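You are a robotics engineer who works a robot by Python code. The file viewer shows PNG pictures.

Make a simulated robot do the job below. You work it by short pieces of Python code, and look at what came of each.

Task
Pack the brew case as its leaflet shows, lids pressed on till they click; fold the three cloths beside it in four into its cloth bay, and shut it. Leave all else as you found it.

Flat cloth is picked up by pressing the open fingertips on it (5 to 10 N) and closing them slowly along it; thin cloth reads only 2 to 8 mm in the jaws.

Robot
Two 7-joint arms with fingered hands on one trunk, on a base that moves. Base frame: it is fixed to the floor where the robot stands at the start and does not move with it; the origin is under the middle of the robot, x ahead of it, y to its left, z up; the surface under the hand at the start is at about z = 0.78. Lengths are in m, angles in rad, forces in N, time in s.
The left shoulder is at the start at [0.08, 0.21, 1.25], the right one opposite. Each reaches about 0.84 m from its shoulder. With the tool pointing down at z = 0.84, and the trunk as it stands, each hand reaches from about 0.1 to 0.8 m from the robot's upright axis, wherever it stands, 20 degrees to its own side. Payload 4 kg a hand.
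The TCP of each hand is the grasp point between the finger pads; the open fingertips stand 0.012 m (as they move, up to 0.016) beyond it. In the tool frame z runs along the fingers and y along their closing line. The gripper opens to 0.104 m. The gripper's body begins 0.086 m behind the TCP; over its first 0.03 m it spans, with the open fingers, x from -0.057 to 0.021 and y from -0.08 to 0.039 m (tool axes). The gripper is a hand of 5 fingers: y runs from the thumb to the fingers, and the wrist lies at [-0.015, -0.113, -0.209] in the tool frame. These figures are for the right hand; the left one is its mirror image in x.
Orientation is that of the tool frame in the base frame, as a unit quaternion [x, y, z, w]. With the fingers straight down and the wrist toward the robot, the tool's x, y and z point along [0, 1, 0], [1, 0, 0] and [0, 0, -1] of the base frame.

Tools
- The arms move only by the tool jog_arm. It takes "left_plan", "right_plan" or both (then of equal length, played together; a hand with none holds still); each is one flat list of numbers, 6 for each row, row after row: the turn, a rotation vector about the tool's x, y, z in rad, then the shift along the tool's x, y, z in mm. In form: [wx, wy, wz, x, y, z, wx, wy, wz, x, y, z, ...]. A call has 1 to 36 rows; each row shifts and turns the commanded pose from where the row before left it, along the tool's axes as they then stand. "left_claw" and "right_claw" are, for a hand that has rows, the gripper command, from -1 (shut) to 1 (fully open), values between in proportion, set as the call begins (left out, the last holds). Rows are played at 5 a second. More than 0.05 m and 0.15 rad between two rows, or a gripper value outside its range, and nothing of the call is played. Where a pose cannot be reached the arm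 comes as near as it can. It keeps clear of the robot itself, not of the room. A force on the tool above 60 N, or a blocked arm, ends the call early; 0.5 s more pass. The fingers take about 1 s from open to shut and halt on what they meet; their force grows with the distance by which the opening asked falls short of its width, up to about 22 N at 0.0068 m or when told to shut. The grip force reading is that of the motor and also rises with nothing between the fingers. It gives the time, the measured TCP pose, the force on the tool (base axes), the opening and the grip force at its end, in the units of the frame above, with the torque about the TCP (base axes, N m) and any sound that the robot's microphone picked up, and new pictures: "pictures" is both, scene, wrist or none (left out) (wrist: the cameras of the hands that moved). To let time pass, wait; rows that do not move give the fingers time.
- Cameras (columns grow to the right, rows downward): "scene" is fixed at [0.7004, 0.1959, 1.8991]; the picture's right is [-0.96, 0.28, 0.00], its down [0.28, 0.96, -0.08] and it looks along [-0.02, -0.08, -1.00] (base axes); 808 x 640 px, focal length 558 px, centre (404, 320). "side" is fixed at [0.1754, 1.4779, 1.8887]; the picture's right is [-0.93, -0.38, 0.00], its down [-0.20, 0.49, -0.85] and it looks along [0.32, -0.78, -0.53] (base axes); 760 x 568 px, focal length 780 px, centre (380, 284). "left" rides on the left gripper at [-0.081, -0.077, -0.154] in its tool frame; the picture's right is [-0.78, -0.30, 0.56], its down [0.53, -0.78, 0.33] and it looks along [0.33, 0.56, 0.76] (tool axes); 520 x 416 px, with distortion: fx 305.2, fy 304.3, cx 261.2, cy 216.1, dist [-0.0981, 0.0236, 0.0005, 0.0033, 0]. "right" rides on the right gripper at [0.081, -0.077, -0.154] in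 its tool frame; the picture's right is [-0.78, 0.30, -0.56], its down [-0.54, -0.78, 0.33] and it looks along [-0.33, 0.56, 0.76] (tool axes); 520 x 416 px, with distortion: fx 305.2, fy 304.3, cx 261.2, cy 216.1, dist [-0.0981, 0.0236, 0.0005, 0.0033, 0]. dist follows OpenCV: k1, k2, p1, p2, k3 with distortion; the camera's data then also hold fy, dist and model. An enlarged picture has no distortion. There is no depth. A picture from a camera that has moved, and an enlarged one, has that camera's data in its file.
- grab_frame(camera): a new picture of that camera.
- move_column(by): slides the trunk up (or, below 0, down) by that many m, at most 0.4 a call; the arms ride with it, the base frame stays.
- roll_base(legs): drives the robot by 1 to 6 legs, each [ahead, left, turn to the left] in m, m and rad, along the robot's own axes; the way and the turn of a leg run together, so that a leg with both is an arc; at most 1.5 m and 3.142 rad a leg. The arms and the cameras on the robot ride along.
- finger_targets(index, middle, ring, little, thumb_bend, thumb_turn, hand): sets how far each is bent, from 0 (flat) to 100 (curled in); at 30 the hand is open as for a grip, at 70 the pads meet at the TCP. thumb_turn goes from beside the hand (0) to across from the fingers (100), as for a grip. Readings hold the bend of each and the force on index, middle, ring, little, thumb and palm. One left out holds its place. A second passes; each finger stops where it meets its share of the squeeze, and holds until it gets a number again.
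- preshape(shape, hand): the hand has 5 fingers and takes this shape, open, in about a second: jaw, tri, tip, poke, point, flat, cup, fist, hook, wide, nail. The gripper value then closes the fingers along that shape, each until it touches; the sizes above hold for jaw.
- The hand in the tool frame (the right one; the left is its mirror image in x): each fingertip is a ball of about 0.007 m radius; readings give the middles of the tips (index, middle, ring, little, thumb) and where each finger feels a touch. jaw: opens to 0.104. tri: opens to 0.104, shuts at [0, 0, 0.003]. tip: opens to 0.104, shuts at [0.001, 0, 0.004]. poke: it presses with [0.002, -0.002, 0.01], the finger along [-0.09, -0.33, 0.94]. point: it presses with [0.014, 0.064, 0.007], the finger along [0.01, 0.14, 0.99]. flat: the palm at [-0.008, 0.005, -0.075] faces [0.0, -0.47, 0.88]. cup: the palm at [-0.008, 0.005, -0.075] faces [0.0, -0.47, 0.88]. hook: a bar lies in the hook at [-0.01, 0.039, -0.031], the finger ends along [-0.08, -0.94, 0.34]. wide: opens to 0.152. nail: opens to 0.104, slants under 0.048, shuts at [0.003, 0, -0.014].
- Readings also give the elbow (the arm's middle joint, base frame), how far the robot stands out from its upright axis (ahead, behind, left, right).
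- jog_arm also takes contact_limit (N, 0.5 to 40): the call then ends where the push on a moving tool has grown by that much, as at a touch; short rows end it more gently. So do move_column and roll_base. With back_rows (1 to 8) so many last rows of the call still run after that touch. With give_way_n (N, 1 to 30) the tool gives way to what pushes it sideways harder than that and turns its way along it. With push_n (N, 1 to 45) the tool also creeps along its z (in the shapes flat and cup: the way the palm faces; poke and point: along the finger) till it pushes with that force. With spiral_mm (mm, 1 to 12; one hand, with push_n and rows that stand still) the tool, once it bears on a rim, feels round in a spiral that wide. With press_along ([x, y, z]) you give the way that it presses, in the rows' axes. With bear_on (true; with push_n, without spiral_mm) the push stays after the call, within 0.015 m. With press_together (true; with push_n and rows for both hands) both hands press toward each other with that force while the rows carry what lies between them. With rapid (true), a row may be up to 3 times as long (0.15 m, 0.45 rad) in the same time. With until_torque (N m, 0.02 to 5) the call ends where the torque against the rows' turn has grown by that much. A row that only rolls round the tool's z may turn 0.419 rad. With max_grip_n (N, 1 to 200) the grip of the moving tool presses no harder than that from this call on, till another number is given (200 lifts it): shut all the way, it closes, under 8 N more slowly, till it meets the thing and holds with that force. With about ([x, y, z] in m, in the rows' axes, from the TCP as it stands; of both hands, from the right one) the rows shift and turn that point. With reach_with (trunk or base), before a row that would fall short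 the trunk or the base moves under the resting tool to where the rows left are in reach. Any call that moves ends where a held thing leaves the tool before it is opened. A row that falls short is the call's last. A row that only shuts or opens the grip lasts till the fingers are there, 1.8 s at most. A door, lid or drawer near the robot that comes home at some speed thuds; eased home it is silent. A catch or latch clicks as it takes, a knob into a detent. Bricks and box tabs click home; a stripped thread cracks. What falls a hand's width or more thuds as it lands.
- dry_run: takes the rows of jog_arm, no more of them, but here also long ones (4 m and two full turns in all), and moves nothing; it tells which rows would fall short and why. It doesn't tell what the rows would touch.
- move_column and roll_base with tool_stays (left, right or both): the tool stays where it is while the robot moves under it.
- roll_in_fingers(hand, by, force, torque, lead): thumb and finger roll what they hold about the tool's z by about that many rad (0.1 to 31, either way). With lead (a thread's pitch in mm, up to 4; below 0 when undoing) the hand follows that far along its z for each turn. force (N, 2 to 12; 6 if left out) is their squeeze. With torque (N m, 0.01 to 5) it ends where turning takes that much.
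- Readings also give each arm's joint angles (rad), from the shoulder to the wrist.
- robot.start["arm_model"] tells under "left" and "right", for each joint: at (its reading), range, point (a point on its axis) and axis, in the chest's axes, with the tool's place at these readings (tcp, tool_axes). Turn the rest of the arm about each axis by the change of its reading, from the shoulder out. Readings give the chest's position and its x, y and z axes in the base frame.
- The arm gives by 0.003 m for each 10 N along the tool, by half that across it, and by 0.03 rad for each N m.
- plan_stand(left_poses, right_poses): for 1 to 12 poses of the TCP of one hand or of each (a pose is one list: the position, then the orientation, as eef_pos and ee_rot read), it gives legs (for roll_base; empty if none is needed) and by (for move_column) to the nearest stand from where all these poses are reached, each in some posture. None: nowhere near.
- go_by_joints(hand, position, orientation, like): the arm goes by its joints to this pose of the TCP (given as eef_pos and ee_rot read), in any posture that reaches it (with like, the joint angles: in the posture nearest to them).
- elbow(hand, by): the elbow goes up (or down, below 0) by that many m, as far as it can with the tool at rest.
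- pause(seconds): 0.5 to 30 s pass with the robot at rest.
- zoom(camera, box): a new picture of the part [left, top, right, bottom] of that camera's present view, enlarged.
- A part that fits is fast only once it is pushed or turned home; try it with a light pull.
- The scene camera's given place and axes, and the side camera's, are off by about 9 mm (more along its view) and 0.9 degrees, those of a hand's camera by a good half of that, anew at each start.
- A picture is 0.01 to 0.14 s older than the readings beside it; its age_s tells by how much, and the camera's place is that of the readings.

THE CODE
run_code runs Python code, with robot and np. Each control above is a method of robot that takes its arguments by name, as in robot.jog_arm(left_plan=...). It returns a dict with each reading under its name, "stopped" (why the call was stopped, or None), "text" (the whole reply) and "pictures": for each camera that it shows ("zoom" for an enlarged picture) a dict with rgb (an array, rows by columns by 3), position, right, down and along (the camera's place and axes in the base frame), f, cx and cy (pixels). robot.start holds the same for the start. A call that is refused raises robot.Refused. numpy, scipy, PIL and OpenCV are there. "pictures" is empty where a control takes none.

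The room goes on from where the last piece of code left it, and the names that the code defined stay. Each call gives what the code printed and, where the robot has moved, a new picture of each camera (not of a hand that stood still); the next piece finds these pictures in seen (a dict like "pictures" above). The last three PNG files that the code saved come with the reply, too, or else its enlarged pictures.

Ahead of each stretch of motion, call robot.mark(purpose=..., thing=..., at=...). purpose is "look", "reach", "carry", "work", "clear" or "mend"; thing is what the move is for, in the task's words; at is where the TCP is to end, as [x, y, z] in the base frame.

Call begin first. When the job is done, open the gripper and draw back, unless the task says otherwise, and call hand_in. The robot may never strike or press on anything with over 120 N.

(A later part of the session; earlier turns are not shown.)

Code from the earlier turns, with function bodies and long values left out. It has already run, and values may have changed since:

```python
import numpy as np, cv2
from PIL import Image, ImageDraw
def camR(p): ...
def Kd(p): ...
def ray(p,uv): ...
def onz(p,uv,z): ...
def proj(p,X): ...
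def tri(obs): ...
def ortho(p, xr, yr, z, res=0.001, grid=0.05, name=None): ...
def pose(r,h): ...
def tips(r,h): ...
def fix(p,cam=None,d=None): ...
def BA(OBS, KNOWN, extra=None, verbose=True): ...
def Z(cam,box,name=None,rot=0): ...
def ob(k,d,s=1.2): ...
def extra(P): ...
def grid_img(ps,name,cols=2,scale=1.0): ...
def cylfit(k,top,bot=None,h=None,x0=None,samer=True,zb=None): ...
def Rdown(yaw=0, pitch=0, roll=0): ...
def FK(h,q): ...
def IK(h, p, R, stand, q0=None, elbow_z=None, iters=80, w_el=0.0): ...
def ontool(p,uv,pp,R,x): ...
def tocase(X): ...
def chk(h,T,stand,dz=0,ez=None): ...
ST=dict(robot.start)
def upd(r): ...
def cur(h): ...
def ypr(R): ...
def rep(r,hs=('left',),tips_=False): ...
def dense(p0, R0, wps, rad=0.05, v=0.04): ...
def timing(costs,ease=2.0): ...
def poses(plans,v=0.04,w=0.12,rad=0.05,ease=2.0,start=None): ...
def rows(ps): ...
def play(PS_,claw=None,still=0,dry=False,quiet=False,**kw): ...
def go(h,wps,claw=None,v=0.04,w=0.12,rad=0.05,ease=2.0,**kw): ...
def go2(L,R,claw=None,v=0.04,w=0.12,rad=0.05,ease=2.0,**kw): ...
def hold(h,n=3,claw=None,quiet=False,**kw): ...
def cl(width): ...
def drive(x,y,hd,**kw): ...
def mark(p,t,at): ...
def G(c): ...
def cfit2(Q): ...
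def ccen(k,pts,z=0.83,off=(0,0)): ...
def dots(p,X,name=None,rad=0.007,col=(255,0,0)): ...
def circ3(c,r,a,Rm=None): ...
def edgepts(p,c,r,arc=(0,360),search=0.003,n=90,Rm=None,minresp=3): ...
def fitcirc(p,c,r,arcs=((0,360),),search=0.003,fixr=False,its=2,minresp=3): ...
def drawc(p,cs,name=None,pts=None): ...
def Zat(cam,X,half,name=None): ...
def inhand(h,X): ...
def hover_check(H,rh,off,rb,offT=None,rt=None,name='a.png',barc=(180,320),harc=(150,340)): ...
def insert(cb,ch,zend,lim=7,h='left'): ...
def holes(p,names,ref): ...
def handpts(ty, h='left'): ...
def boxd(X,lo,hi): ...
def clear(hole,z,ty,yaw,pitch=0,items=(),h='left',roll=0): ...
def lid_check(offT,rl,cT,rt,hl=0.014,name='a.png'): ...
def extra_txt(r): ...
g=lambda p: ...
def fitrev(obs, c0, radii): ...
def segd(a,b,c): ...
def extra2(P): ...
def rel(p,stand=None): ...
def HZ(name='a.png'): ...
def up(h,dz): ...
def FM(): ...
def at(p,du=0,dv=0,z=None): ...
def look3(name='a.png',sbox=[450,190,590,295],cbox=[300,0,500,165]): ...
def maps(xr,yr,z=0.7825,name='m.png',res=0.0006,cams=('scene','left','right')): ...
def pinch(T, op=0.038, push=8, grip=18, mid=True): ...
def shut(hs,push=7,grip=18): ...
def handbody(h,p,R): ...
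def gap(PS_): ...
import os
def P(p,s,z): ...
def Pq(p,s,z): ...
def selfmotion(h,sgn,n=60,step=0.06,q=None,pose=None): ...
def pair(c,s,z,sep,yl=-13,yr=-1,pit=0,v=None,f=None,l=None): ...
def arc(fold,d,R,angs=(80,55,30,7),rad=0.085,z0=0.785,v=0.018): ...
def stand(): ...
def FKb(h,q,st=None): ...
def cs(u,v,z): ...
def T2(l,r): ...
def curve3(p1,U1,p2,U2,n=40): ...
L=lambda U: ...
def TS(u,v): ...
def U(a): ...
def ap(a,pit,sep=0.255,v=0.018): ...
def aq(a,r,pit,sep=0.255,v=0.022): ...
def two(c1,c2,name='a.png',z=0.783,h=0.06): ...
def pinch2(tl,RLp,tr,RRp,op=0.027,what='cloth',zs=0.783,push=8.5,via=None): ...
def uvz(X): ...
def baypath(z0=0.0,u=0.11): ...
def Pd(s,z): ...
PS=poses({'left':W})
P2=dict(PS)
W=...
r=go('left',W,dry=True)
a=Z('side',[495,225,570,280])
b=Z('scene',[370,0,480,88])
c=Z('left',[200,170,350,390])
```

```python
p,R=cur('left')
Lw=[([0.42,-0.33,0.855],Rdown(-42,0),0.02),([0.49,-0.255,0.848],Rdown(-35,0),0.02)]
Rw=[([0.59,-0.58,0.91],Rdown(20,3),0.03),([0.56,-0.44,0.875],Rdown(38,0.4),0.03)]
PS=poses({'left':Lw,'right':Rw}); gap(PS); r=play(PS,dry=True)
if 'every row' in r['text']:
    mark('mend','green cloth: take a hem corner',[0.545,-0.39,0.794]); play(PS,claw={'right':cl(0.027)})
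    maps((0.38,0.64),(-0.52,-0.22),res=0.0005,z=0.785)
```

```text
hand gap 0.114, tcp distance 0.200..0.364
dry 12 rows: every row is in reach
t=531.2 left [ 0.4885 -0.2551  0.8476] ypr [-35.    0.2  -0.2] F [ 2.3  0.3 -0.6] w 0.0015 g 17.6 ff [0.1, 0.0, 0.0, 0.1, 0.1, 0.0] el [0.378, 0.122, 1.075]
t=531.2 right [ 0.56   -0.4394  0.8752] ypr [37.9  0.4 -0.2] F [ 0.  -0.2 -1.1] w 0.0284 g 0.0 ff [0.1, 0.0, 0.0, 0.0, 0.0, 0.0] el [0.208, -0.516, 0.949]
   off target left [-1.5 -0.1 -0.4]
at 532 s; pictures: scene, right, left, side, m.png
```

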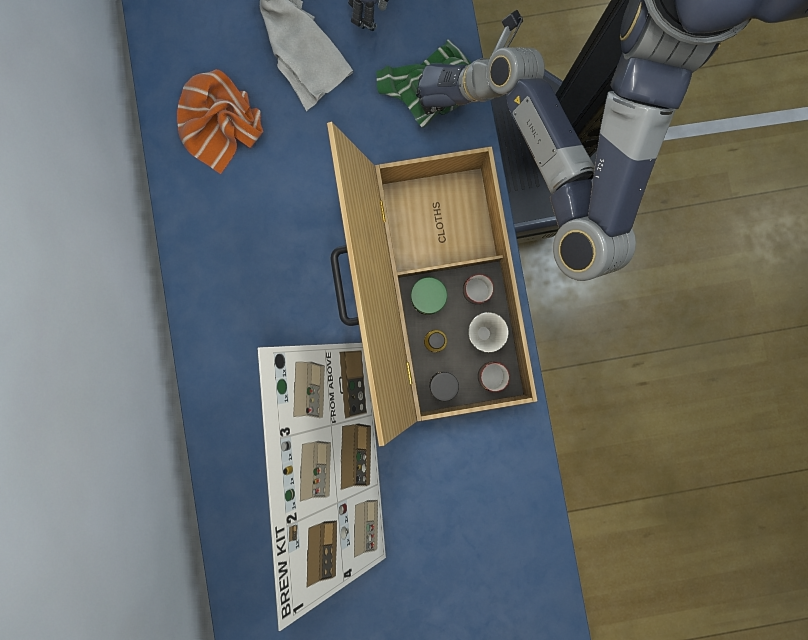

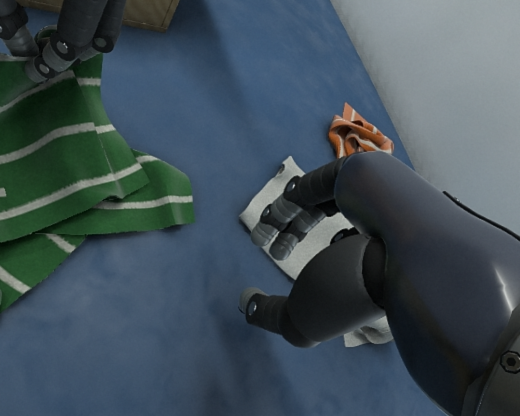

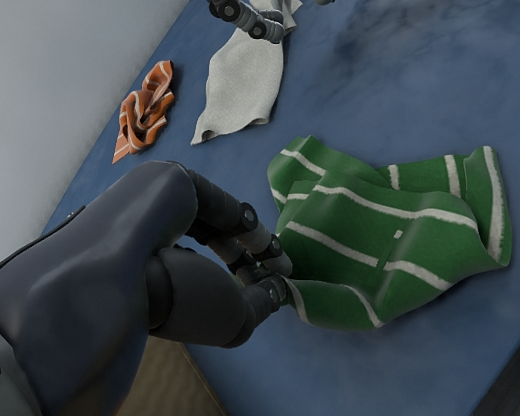

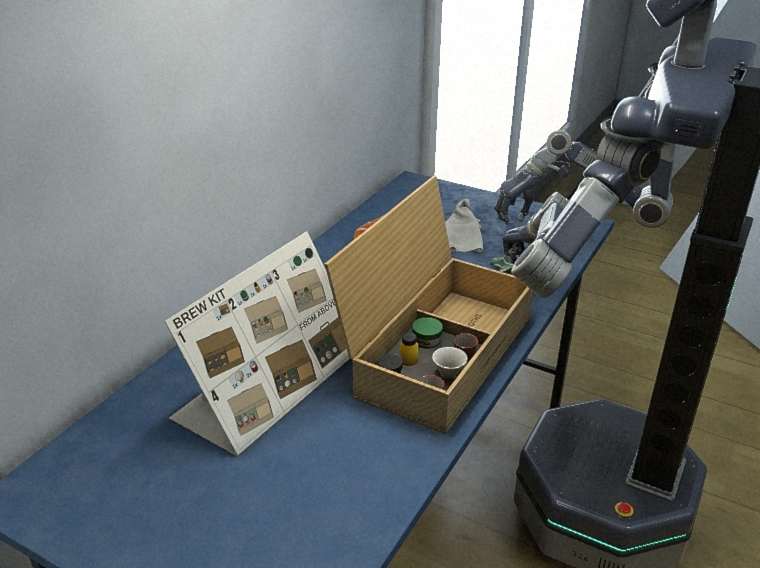

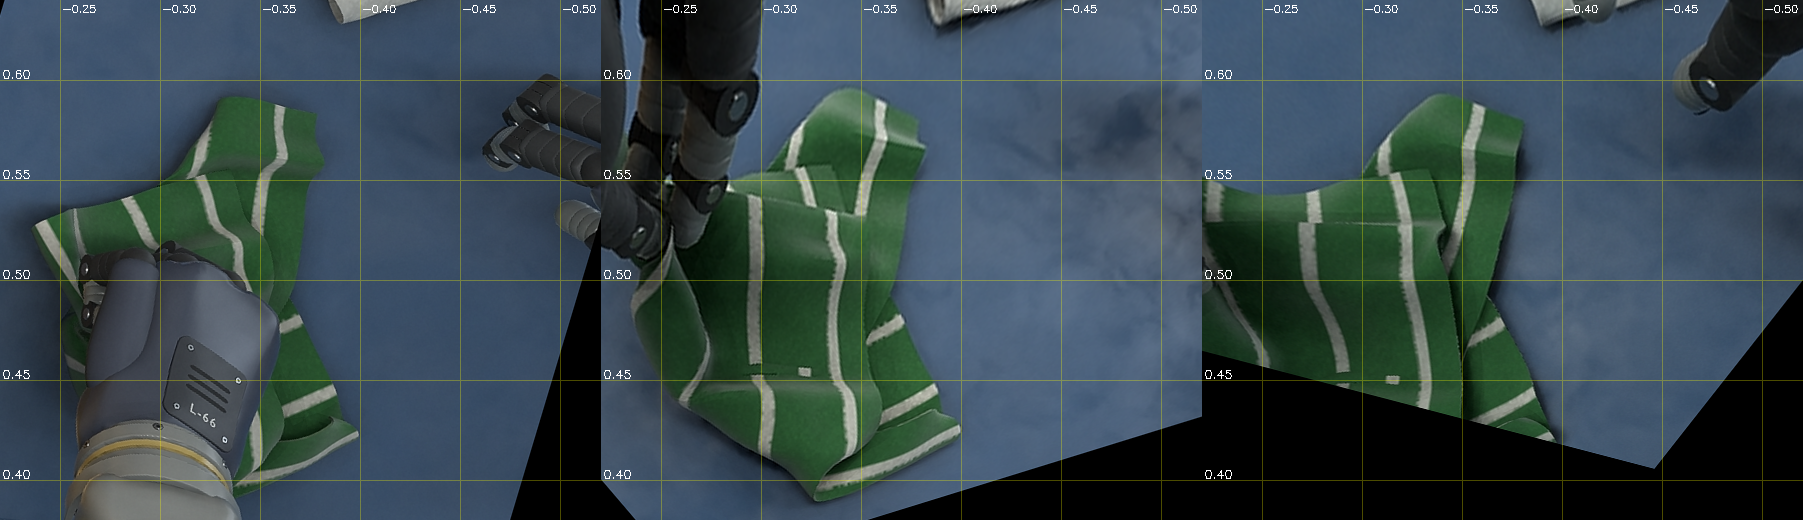

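```python
import inspect
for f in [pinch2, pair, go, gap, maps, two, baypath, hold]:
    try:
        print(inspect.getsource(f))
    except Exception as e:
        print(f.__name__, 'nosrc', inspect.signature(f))
print(cur('left')); print(cur('right'))
```

```text
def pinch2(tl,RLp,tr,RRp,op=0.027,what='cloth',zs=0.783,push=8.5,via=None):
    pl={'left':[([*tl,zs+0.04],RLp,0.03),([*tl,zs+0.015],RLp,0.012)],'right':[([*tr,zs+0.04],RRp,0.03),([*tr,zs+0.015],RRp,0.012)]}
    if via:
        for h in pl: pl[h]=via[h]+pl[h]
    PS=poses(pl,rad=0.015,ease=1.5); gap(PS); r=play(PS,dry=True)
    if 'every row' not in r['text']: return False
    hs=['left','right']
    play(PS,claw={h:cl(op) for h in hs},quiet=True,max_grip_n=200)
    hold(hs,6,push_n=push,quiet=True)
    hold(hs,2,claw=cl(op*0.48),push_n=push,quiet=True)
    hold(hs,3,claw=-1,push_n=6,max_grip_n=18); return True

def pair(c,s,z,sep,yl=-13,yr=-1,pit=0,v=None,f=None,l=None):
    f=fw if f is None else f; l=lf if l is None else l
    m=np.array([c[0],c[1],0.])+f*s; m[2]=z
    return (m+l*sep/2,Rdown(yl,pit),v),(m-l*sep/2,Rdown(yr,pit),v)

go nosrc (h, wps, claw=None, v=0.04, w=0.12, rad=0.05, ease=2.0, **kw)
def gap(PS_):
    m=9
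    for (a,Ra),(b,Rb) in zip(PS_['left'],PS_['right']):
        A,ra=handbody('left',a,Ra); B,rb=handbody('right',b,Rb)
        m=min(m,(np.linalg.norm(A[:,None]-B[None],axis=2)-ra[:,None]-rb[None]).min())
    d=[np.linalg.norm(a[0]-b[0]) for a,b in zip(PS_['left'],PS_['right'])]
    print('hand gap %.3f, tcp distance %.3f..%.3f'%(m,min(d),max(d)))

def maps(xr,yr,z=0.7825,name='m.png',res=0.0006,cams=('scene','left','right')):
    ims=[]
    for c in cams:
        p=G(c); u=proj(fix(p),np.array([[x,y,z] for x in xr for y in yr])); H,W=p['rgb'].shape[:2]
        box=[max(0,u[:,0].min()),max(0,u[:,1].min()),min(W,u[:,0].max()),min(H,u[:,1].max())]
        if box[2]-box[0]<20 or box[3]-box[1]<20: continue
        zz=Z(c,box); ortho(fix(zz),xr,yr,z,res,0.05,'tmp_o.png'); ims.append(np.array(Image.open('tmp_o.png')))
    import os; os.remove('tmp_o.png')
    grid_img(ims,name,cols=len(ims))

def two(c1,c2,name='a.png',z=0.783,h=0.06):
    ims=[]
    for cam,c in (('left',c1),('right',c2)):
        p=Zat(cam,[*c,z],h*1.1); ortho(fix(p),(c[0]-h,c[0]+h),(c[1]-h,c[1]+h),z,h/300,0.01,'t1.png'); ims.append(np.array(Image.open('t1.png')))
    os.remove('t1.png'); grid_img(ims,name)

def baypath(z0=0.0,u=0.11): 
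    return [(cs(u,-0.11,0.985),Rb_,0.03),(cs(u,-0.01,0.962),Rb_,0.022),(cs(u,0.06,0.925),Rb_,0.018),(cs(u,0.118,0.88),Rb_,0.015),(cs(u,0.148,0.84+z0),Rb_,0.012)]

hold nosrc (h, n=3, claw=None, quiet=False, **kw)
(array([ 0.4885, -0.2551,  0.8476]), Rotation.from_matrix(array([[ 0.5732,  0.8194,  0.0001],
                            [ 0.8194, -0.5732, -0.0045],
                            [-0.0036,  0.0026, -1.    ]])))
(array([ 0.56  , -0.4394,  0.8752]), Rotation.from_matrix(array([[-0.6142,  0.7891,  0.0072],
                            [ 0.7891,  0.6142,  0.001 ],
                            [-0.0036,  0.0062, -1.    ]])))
at 532 s; pictures: none, as the robot has not moved
```

```python
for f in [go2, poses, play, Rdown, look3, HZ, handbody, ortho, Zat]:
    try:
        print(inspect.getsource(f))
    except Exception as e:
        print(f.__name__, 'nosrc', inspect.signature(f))
maps((0.35,0.85),(-0.62,-0.15),res=0.0008)
p=G('side'); Image.fromarray(p['rgb']).save('s.png')
p=G('scene'); Image.fromarray(p['rgb']).save('c.png')
```

```text
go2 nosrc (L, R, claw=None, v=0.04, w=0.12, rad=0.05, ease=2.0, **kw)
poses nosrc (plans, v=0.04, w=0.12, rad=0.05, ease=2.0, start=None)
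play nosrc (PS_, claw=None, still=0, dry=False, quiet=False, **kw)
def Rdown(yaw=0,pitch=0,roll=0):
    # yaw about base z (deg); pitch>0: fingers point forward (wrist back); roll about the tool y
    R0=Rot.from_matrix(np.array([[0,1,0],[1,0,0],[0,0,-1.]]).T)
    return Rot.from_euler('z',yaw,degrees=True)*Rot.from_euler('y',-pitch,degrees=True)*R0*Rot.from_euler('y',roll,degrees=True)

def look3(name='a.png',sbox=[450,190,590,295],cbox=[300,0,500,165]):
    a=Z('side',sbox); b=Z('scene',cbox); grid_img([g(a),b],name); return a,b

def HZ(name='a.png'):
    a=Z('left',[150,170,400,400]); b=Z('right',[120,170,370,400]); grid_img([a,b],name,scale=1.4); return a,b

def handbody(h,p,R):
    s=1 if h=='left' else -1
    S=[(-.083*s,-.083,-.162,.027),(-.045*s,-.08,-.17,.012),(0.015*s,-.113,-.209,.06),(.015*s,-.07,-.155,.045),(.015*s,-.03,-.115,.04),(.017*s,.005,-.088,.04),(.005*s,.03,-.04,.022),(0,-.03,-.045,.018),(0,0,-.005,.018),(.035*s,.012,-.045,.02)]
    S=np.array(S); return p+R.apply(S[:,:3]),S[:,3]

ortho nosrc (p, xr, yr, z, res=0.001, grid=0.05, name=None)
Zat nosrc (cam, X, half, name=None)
at 536 s; pictures: m.png, s.png, c.png
```

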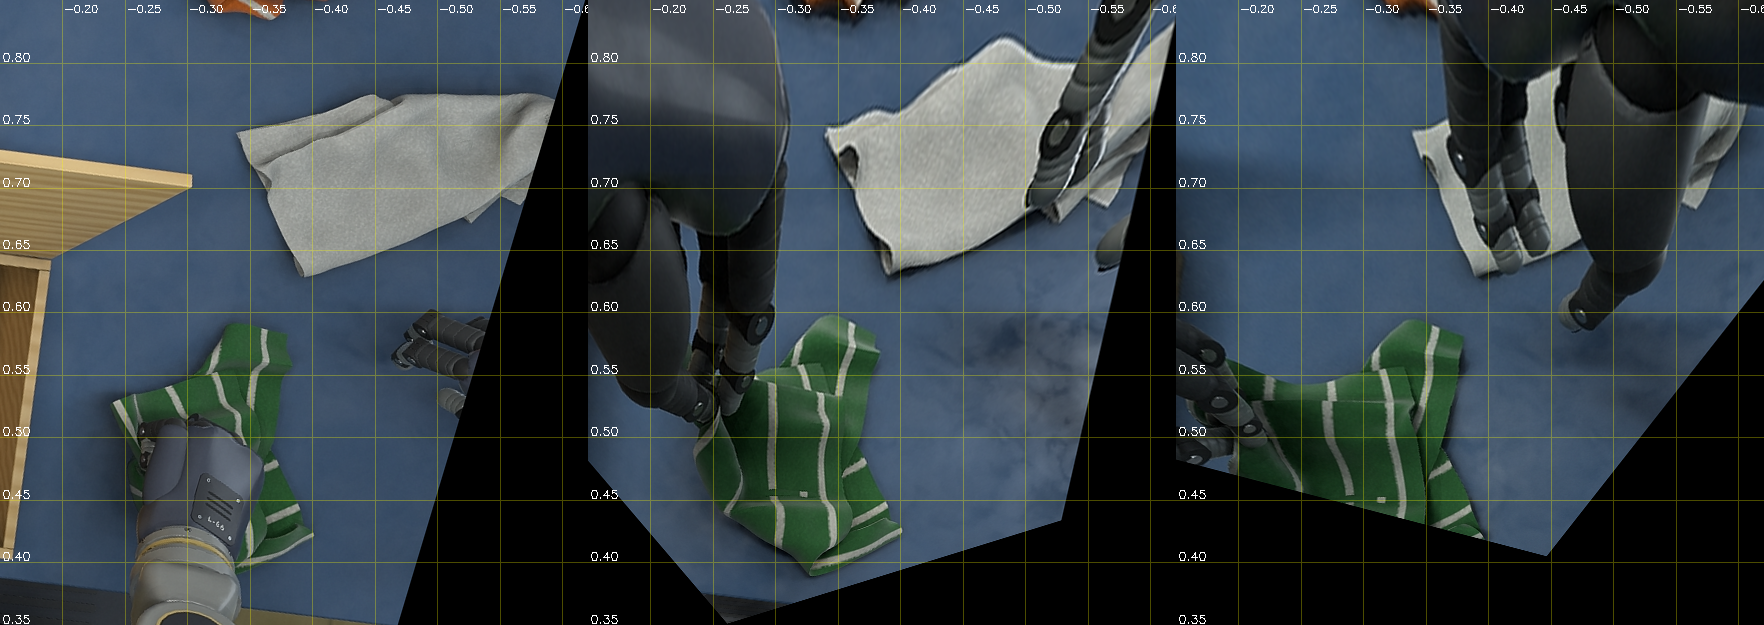

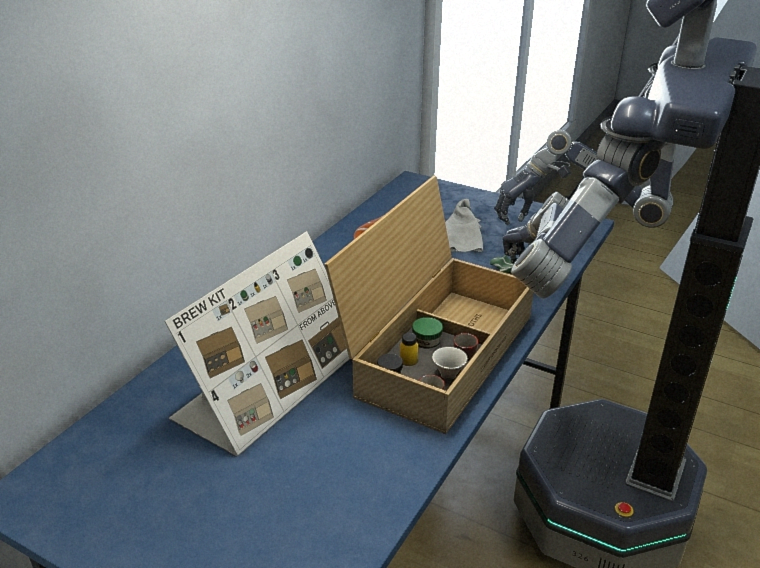

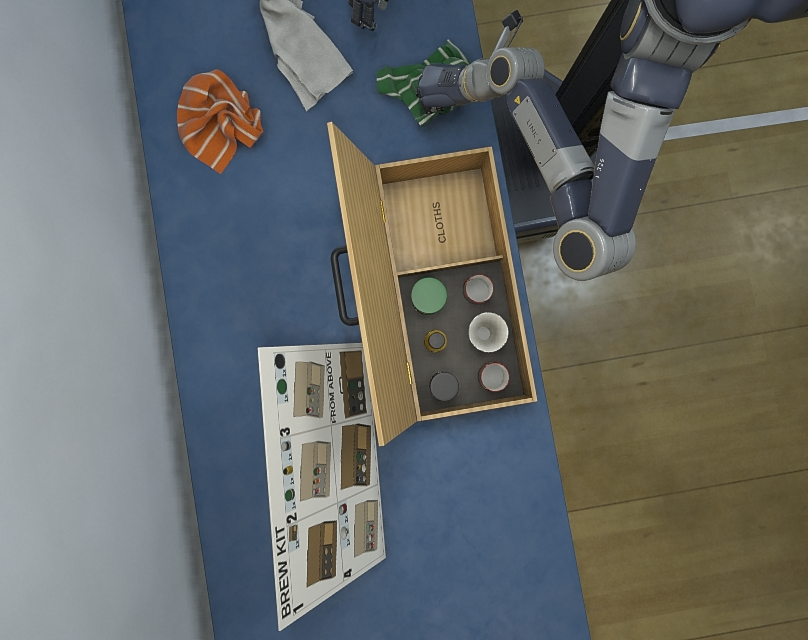

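```python
ims=[]
for cam in ('left','right','scene'):
    p=Zat(cam,[0.53,-0.345,0.785],0.10); ortho(fix(p),(0.43,0.63),(-0.445,-0.245),0.784,0.2/600,0.02,'t1.png'); ims.append(np.array(Image.open('t1.png')))
os.remove('t1.png'); grid_img(ims,'a.png',cols=3)
a=G('left'); b=G('right'); grid_img([a,b],'b.png',scale=1.6)
```

```text
at 540 s; pictures: a.png, b.png
```

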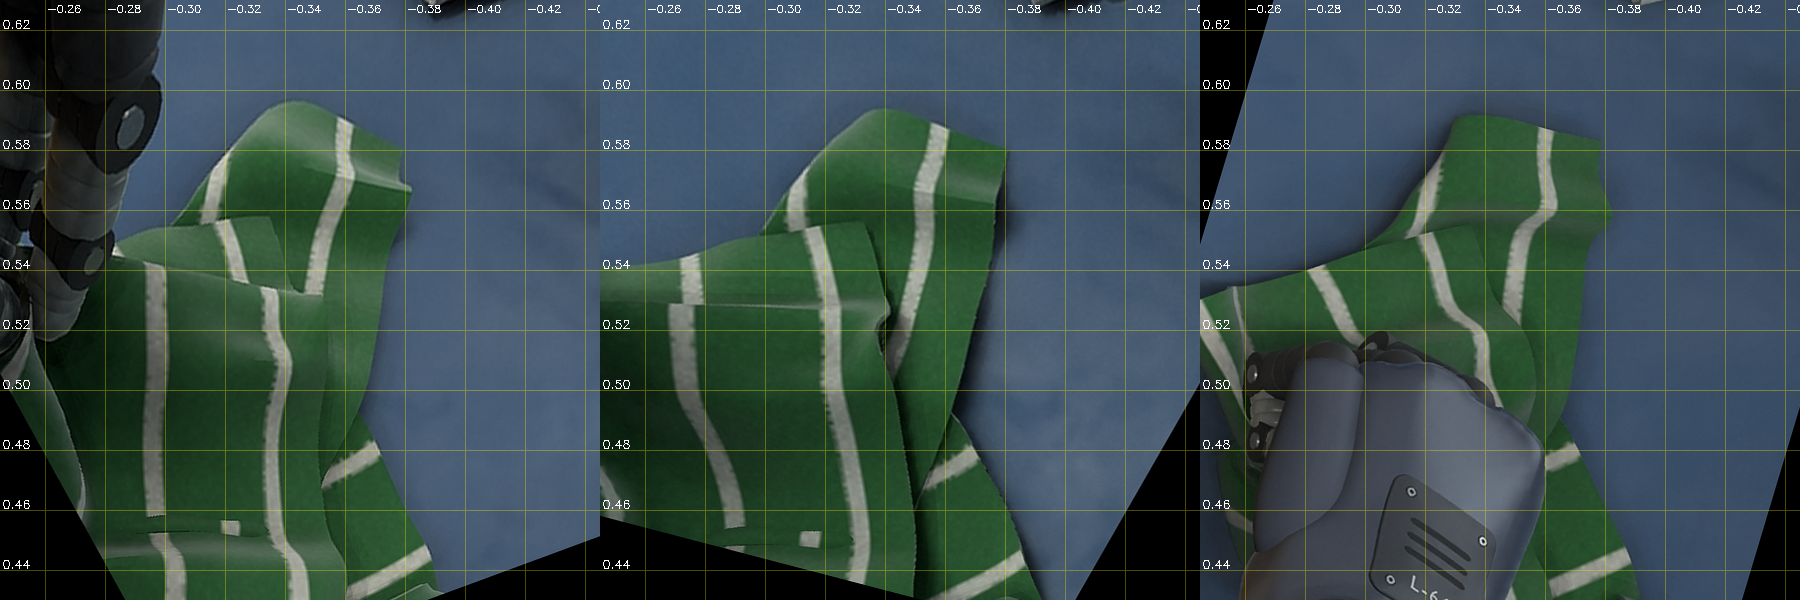

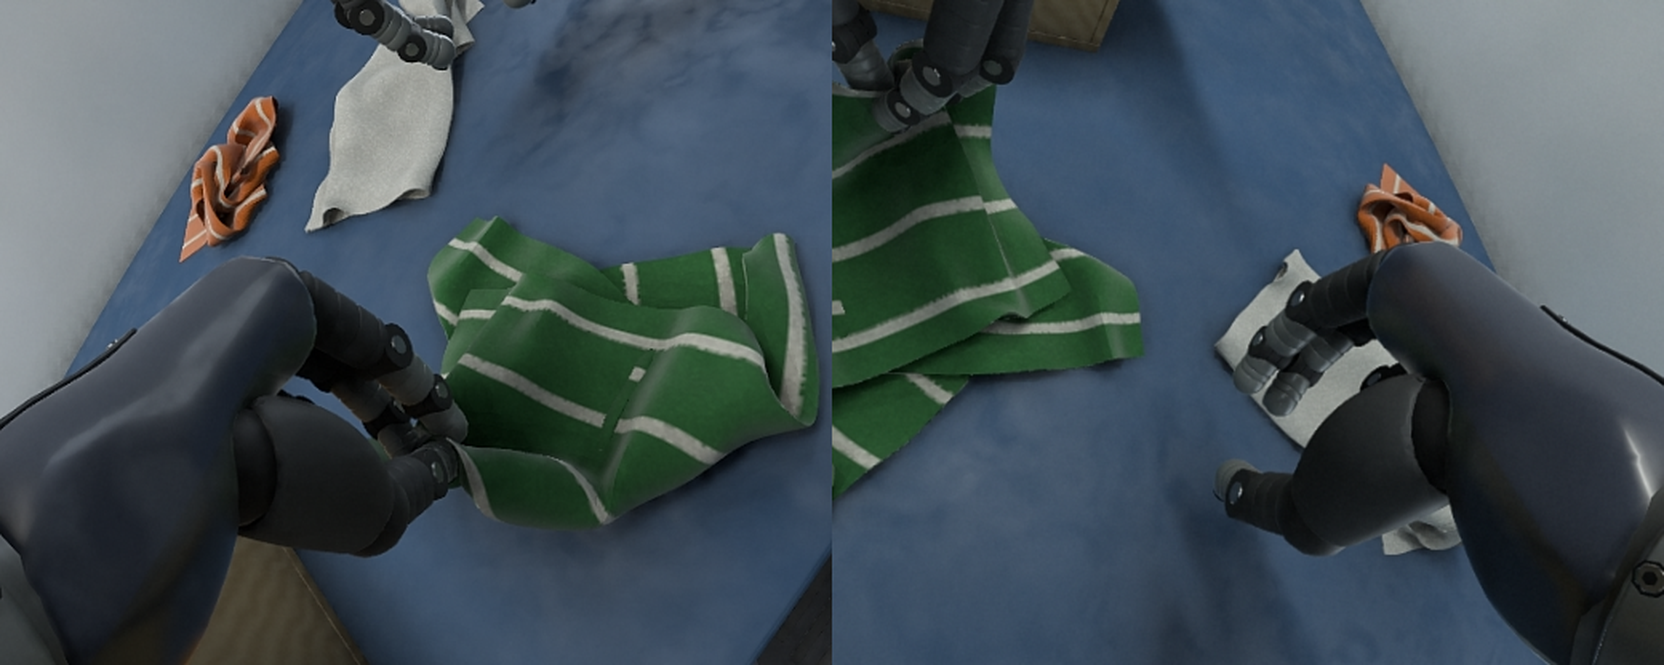

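```python
def gp(pl,Rl,pr,Rr):
    A,ra=handbody('left',np.array(pl),Rl); B,rb=handbody('right',np.array(pr),Rr)
    return (np.linalg.norm(A[:,None]-B[None],axis=2)-ra[:,None]-rb[None]).min()
for pl,yl in [((0.4885,-0.2551,0.8476),-35),((0.485,-0.235,0.88),-35),((0.48,-0.225,0.90),-35),((0.49,-0.22,0.89),-35)]:
    print(pl,yl,[ (yr,round(min(gp(pl,Rdown(yl),(0.559,-0.358,z),Rdown(yr)) for z in (0.79,0.82,0.85)),3)) for yr in (-10,0,10,20,30,40)], round(np.linalg.norm(np.array(pl)-[0.559,-0.358,0.79]),3))
print(ST['right'] if isinstance(ST,dict) and 'right' in ST else type(ST))
```

```text
(0.4885, -0.2551, 0.8476) -35 [(-10, np.float64(-0.041)), (0, np.float64(-0.023)), (10, np.float64(-0.004)), (20, np.float64(0.016)), (30, np.float64(0.035)), (40, np.float64(0.046))] 0.137
(0.485, -0.235, 0.88) -35 [(-10, np.float64(-0.026)), (0, np.float64(-0.009)), (10, np.float64(0.01)), (20, np.float64(0.03)), (30, np.float64(0.05)), (40, np.float64(0.067))] 0.169
(0.48, -0.225, 0.9) -35 [(-10, np.float64(-0.019)), (0, np.float64(-0.003)), (10, np.float64(0.016)), (20, np.float64(0.036)), (30, np.float64(0.057)), (40, np.float64(0.077))] 0.19
(0.49, -0.22, 0.89) -35 [(-10, np.float64(-0.013)), (0, np.float64(0.005)), (10, np.float64(0.025)), (20, np.float64(0.045)), (30, np.float64(0.065)), (40, np.float64(0.079))] 0.184
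<class 'dict'>
at 540 s; pictures: none, as the robot has not moved
```

```python
mark('reach','green cloth (hem corner)',[0.559,-0.358,0.79])
PS=poses({'left':[([0.487,-0.234,0.88],Rdown(-35))],'right':[([0.559,-0.37,0.85],Rdown(22),0.025),([0.559,-0.358,0.82],Rdown(20),0.015)]},rad=0.02,ease=1.5)
gap(PS); r=play(PS,dry=True)
if 'every row' in r['text']:
    play(PS,claw={'right':cl(0.027)})
    ims=[]
    for cam in ('left','right'):
        p=Zat(cam,[0.55,-0.35,0.785],0.07); ortho(fix(p),(0.48,0.62),(-0.42,-0.28),0.784,0.14/700,0.02,'t1.png'); ims.append(np.array(Image.open('t1.png')))
    os.remove('t1.png'); grid_img(ims,'a.png',cols=2)
```

```text
hand gap 0.032, tcp distance 0.149..0.200
dry 7 rows: every row is in reach
t=542.4 left [ 0.4876 -0.2331  0.8801] ypr [-34.9  -0.3   0. ] F [ 2.6 -1.7 -2.8] w 0.0015 g 18.2 ff [0.0, 0.0, 0.1, 0.0, 0.0, 0.0] el [0.375, 0.142, 1.101]
t=542.4 right [ 0.5583 -0.3579  0.8201] ypr [20.4 -0.   0. ] F [-1.   0.5 -0.1] w 0.0284 g 0.0 ff [0.1, 0.1, 0.1, 0.1, 0.1, 0.1] el [0.185, -0.518, 0.951]
at 543 s; pictures: scene, right, left, side, a.png
```

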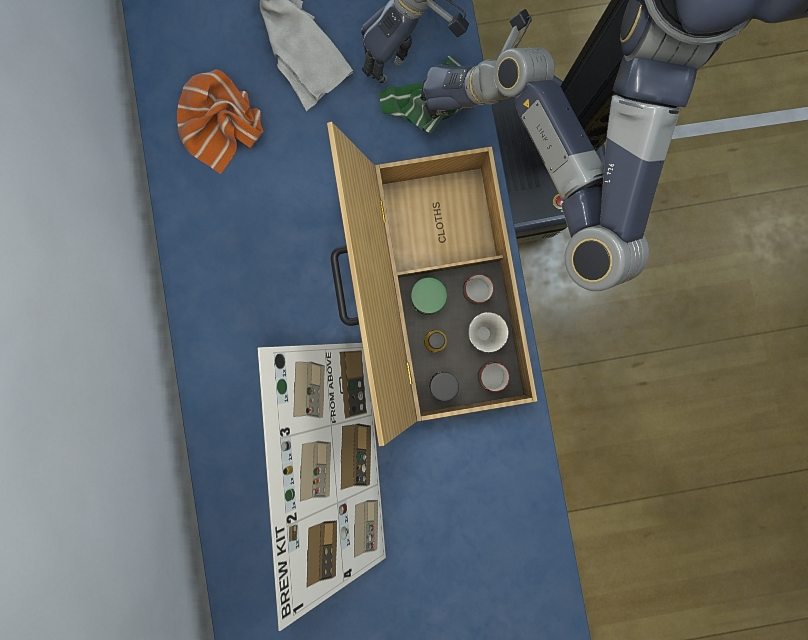

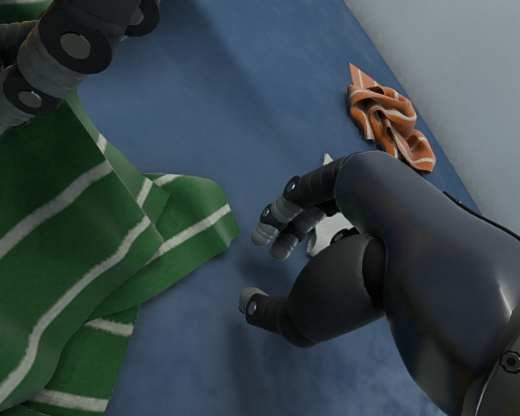

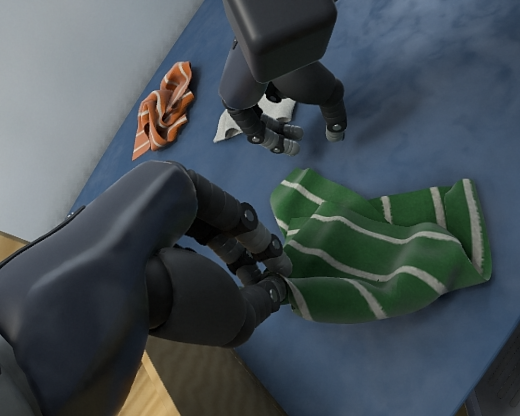

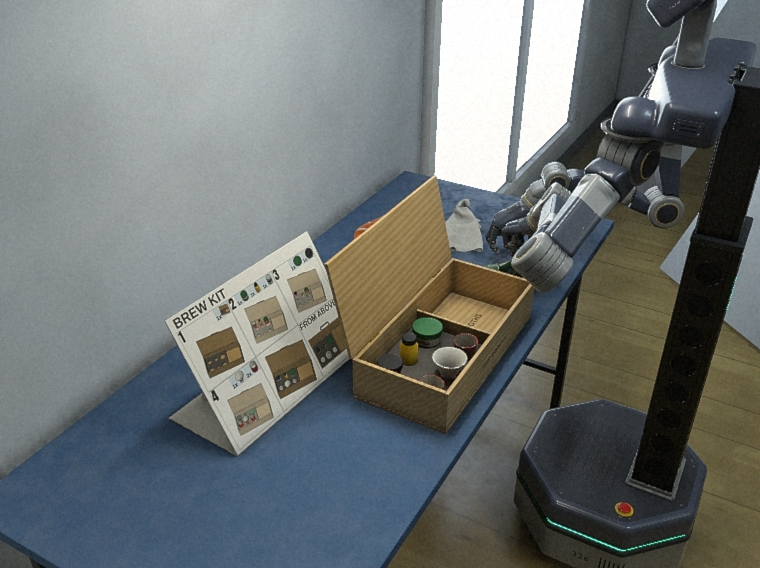

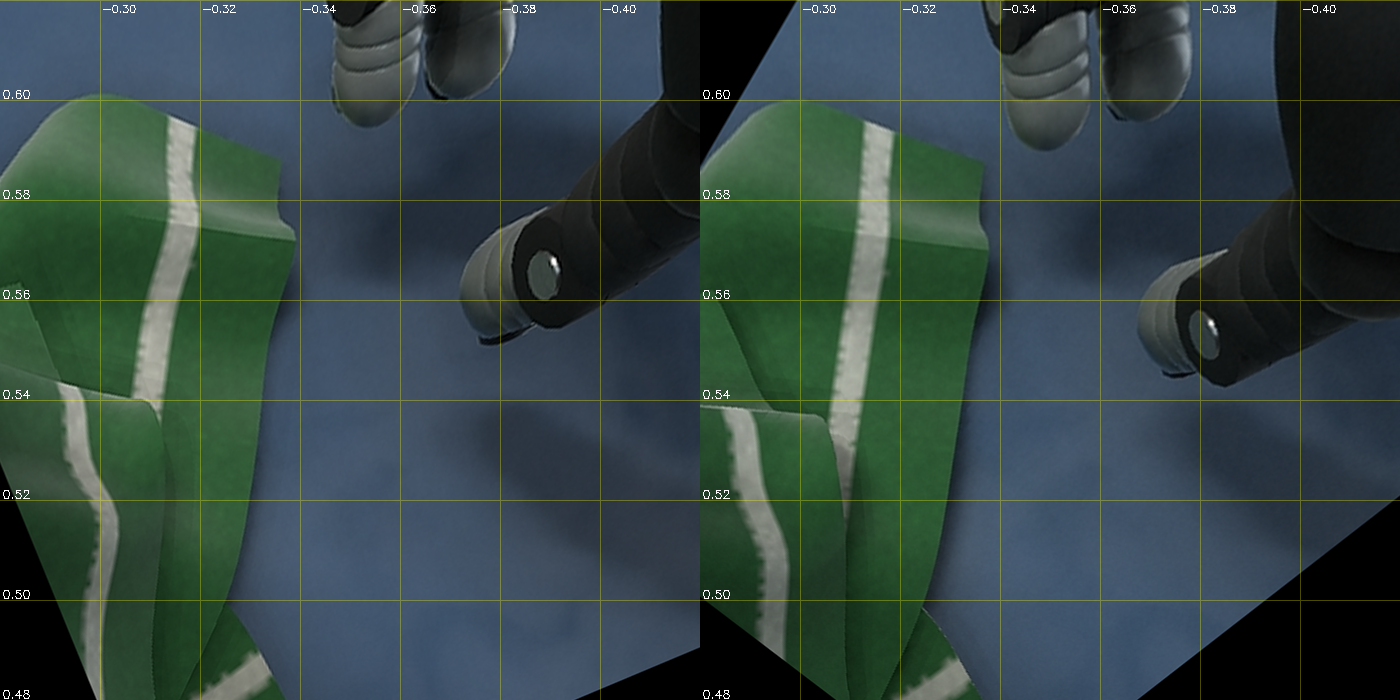

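```python
pl=cur('left')[0]
for yl in (-35,-50):
    print(yl,[ (yr,round(float(min(gp(pl,Rdown(yl),(0.568,-0.316,z),Rdown(yr)) for z in (0.79,0.82))),3)) for yr in (10,20,25,30,35,40)])
    for ro in (8,15):
        print('  roll',ro,[ (yr,round(float(min(gp(pl,Rdown(yl),(0.568,-0.316,z),Rdown(yr,0,ro)) for z in (0.79,0.82))),3)) for yr in (10,20,25,30,35,40)])
print(Rdown(0,0,10).apply([0,0,1]))
print(ST['right'].get('tips') if hasattr(ST['right'],'get') else ST['right'])
```

```text
-35 [(10, -0.025), (20, -0.006), (25, 0.004), (30, 0.013), (35, 0.023), (40, 0.032)]
  roll 8 [(10, -0.011), (20, 0.007), (25, 0.016), (30, 0.024), (35, 0.033), (40, 0.041)]
  roll 15 [(10, 0.007), (20, 0.023), (25, 0.031), (30, 0.038), (35, 0.046), (40, 0.053)]
-50 [(10, -0.025), (20, -0.007), (25, 0.002), (30, 0.012), (35, 0.021), (40, 0.03)]
  roll 8 [(10, -0.013), (20, 0.004), (25, 0.013), (30, 0.021), (35, 0.03), (40, 0.038)]
  roll 15 [(10, 0.004), (20, 0.02), (25, 0.027), (30, 0.035), (35, 0.042), (40, 0.05)]
[ 0.      0.1736 -0.9848]
Traceback (most recent call last):
  File "code172", line 8, in <module>
    print(ST['right'].get('tips') if hasattr(ST['right'],'get') else ST['right'])
                                             ~~^^^^^^^^^
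KeyError: 'right'
at 543 s; pictures: none, as the robot has not moved
```

```python
mark('reach','green cloth (hem corner)',[0.567,-0.314,0.79])
Rr=Rdown(33)
PS=poses({'left':[(cur('left')[0],cur('left')[1])],'right':[([0.567,-0.316,0.818],Rr,0.02),([0.567,-0.314,0.798],Rr,0.012)]},rad=0.012,ease=1.5)
gap(PS)
r=go('right',[([0.567,-0.316,0.818],Rr,0.02),([0.567,-0.314,0.798],Rr,0.012)],rad=0.012,ease=1.5,max_grip_n=200)
hold('right',6,push_n=8.5,quiet=True)
hold('right',2,claw=cl(0.013),push_n=8.5,quiet=True)
hold('right',3,claw=-1,push_n=6,max_grip_n=18)
HZ()
```

```text
hand gap 0.017, tcp distance 0.134..0.155
t=544.2 right [ 0.5671 -0.3141  0.7986] ypr [32.8 -0.3  0.1] F [-0.8  0.5 -0.1] w 0.0284 g 0.0 ff [0.1, 0.0, 0.0, 0.1, 0.1, 0.1] el [0.218, -0.525, 0.949]
  * left_mean force [3.2, -2.53, -1.5]
  * right_mean force [0.8, 0.5, 6.65]
t=547.9 right [ 0.5694 -0.3136  0.7921] ypr [32.5  0.4  0.2] F [0.1 0.  7.7] w 0.0077 g 18.4 ff [0.0, 0.0, 0.0, 0.1, 0.0, 0.0] el [0.216, -0.524, 0.949]
at 548 s; pictures: scene, right, side, a.png
```

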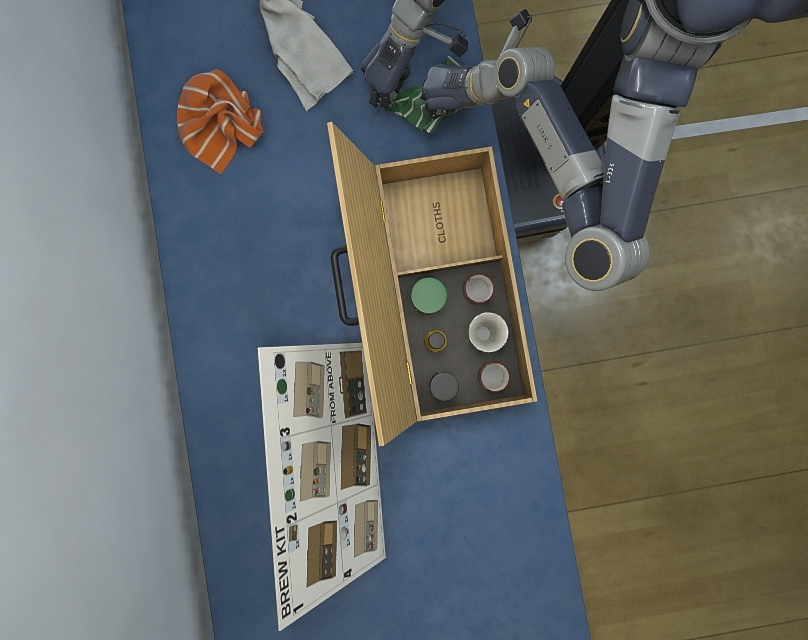

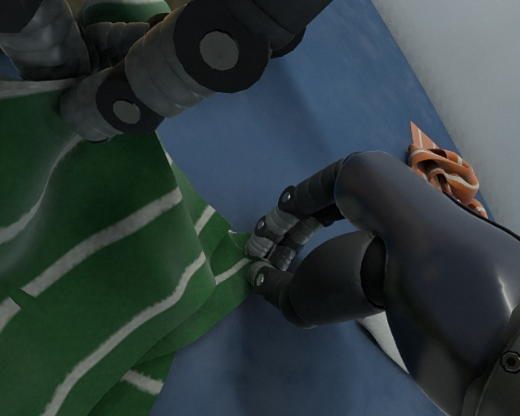

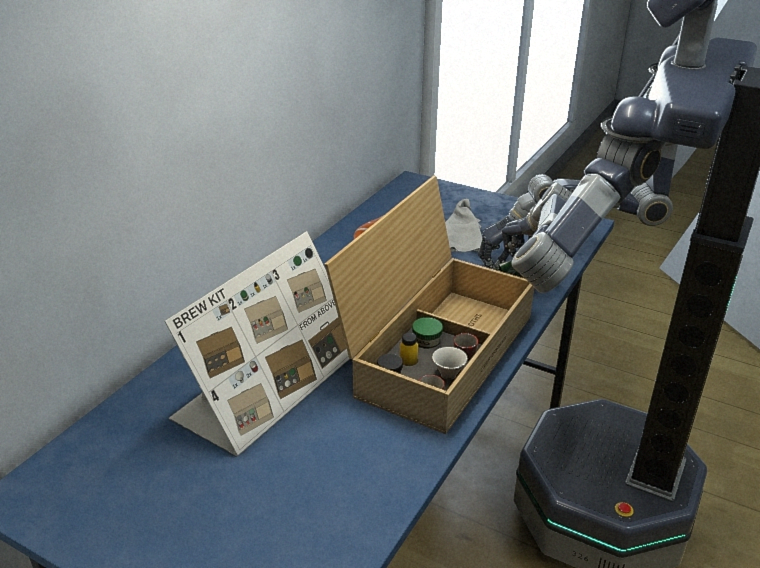

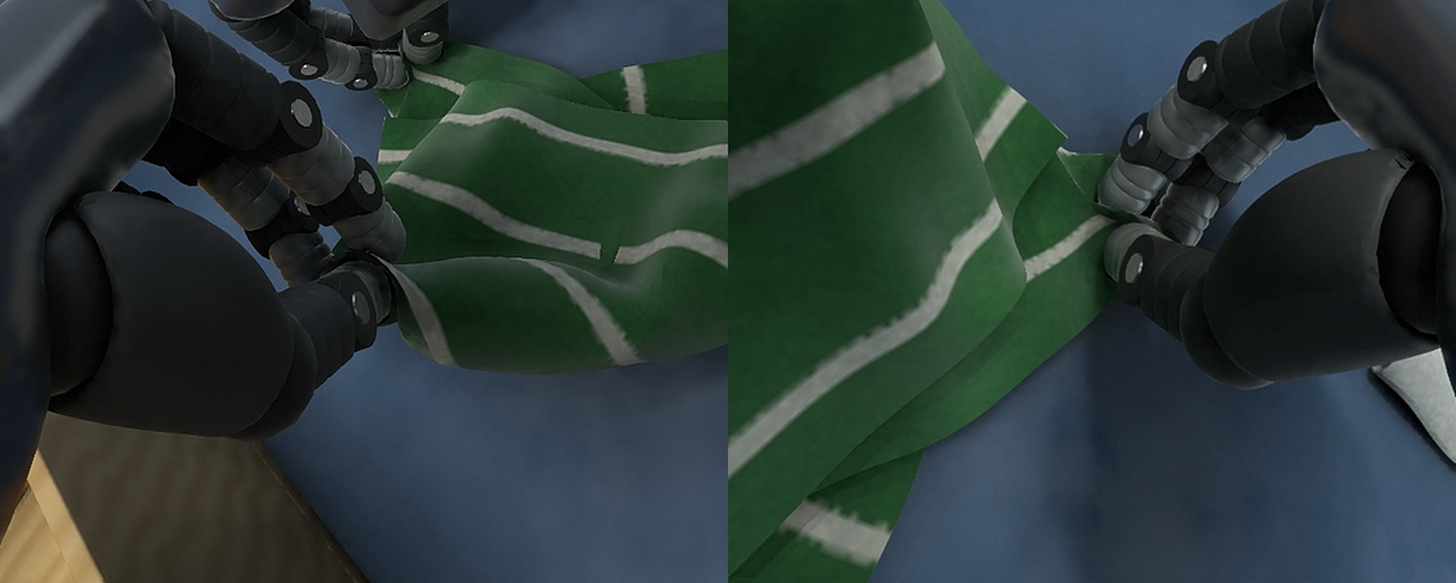

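```python
mark('work','green cloth (shake out)',[0.60,-0.53,1.035])
Lw=[([0.51,-0.25,0.93],Rdown(-35),0.025),([0.62,-0.335,1.04],Rdown(-30),0.03)]
Rw=[([0.57,-0.36,0.85],Rdown(33),0.025),([0.597,-0.532,1.04],Rdown(15),0.04)]
PS=poses({'left':Lw,'right':Rw},rad=0.04,ease=2); gap(PS); r=play(PS,dry=True)
if 'every row' in r['text']:
    play(PS)
    a=Z('side',[420,110,600,290]); b=G('left'); c=G('right'); grid_img([g(a),b,c],'a.png',cols=3)
```

```text
hand gap 0.016, tcp distance 0.145..0.198
dry 12 rows: every row is in reach
t=550.8 left [ 0.6207 -0.3359  1.0402] ypr [-30.1   0.2   0.1] F [ 0.4 -2.1 -2.8] w 0.0015 g 18.6 ff [0.0, 0.0, 0.1, 0.1, 0.1, 0.1] el [0.527, 0.018, 1.15]
t=550.8 right [ 0.5964 -0.5313  1.0365] ypr [15.5 -0.4 -0.2] F [-0.7  2.9 -3.7] w 0.007 g 17.8 ff [0.1, 0.0, 0.0, 0.0, 0.0, 0.0] el [0.346, -0.577, 0.983]
   off target right [-0.6  0.7 -3.5]
at 551 s; pictures: scene, right, left, side
```

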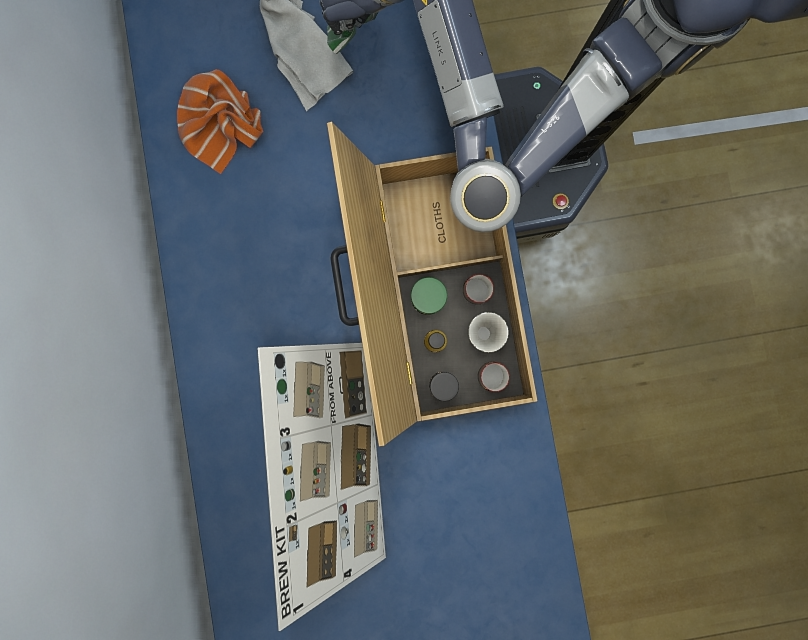

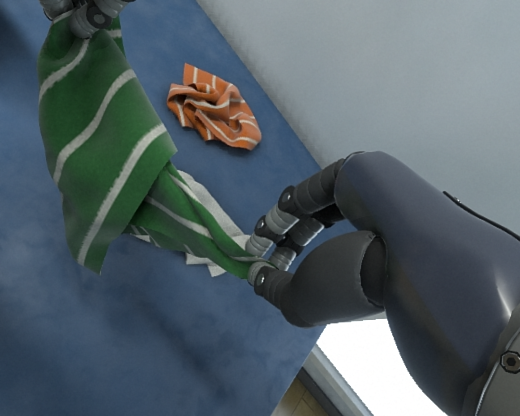

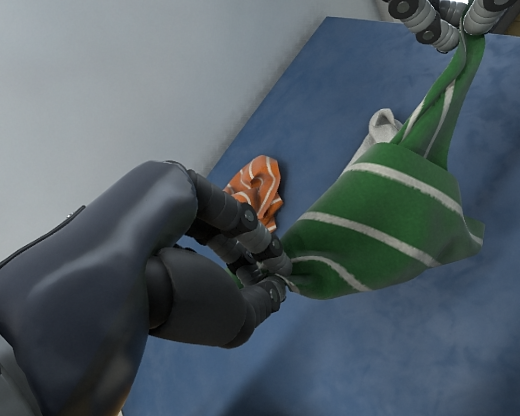

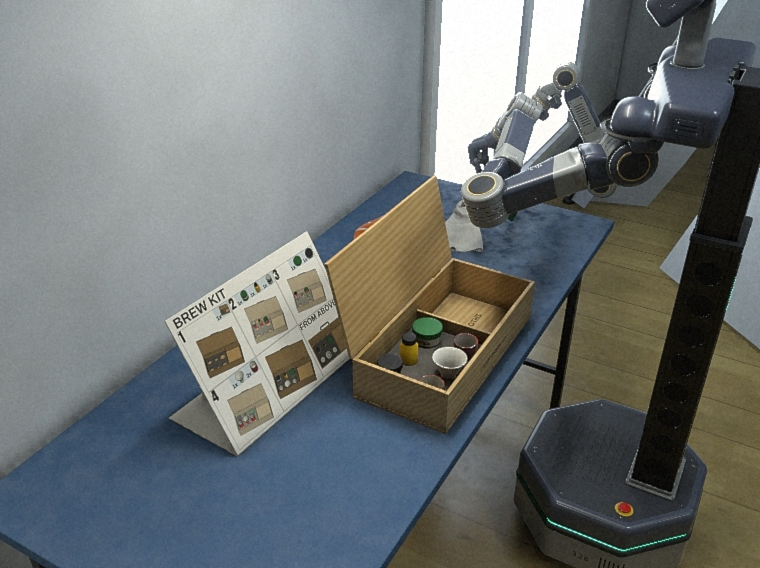

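```python
a=Z('left',[260,0,520,320]); b=Z('right',[10,0,290,320]); grid_img([a,b],'a.png',cols=2,scale=1.6)
c=Z('scene',[280,0,400,90]); Image.fromarray(c['rgb']).save('b.png')
```

```text
at 552 s; pictures: a.png, b.png
```

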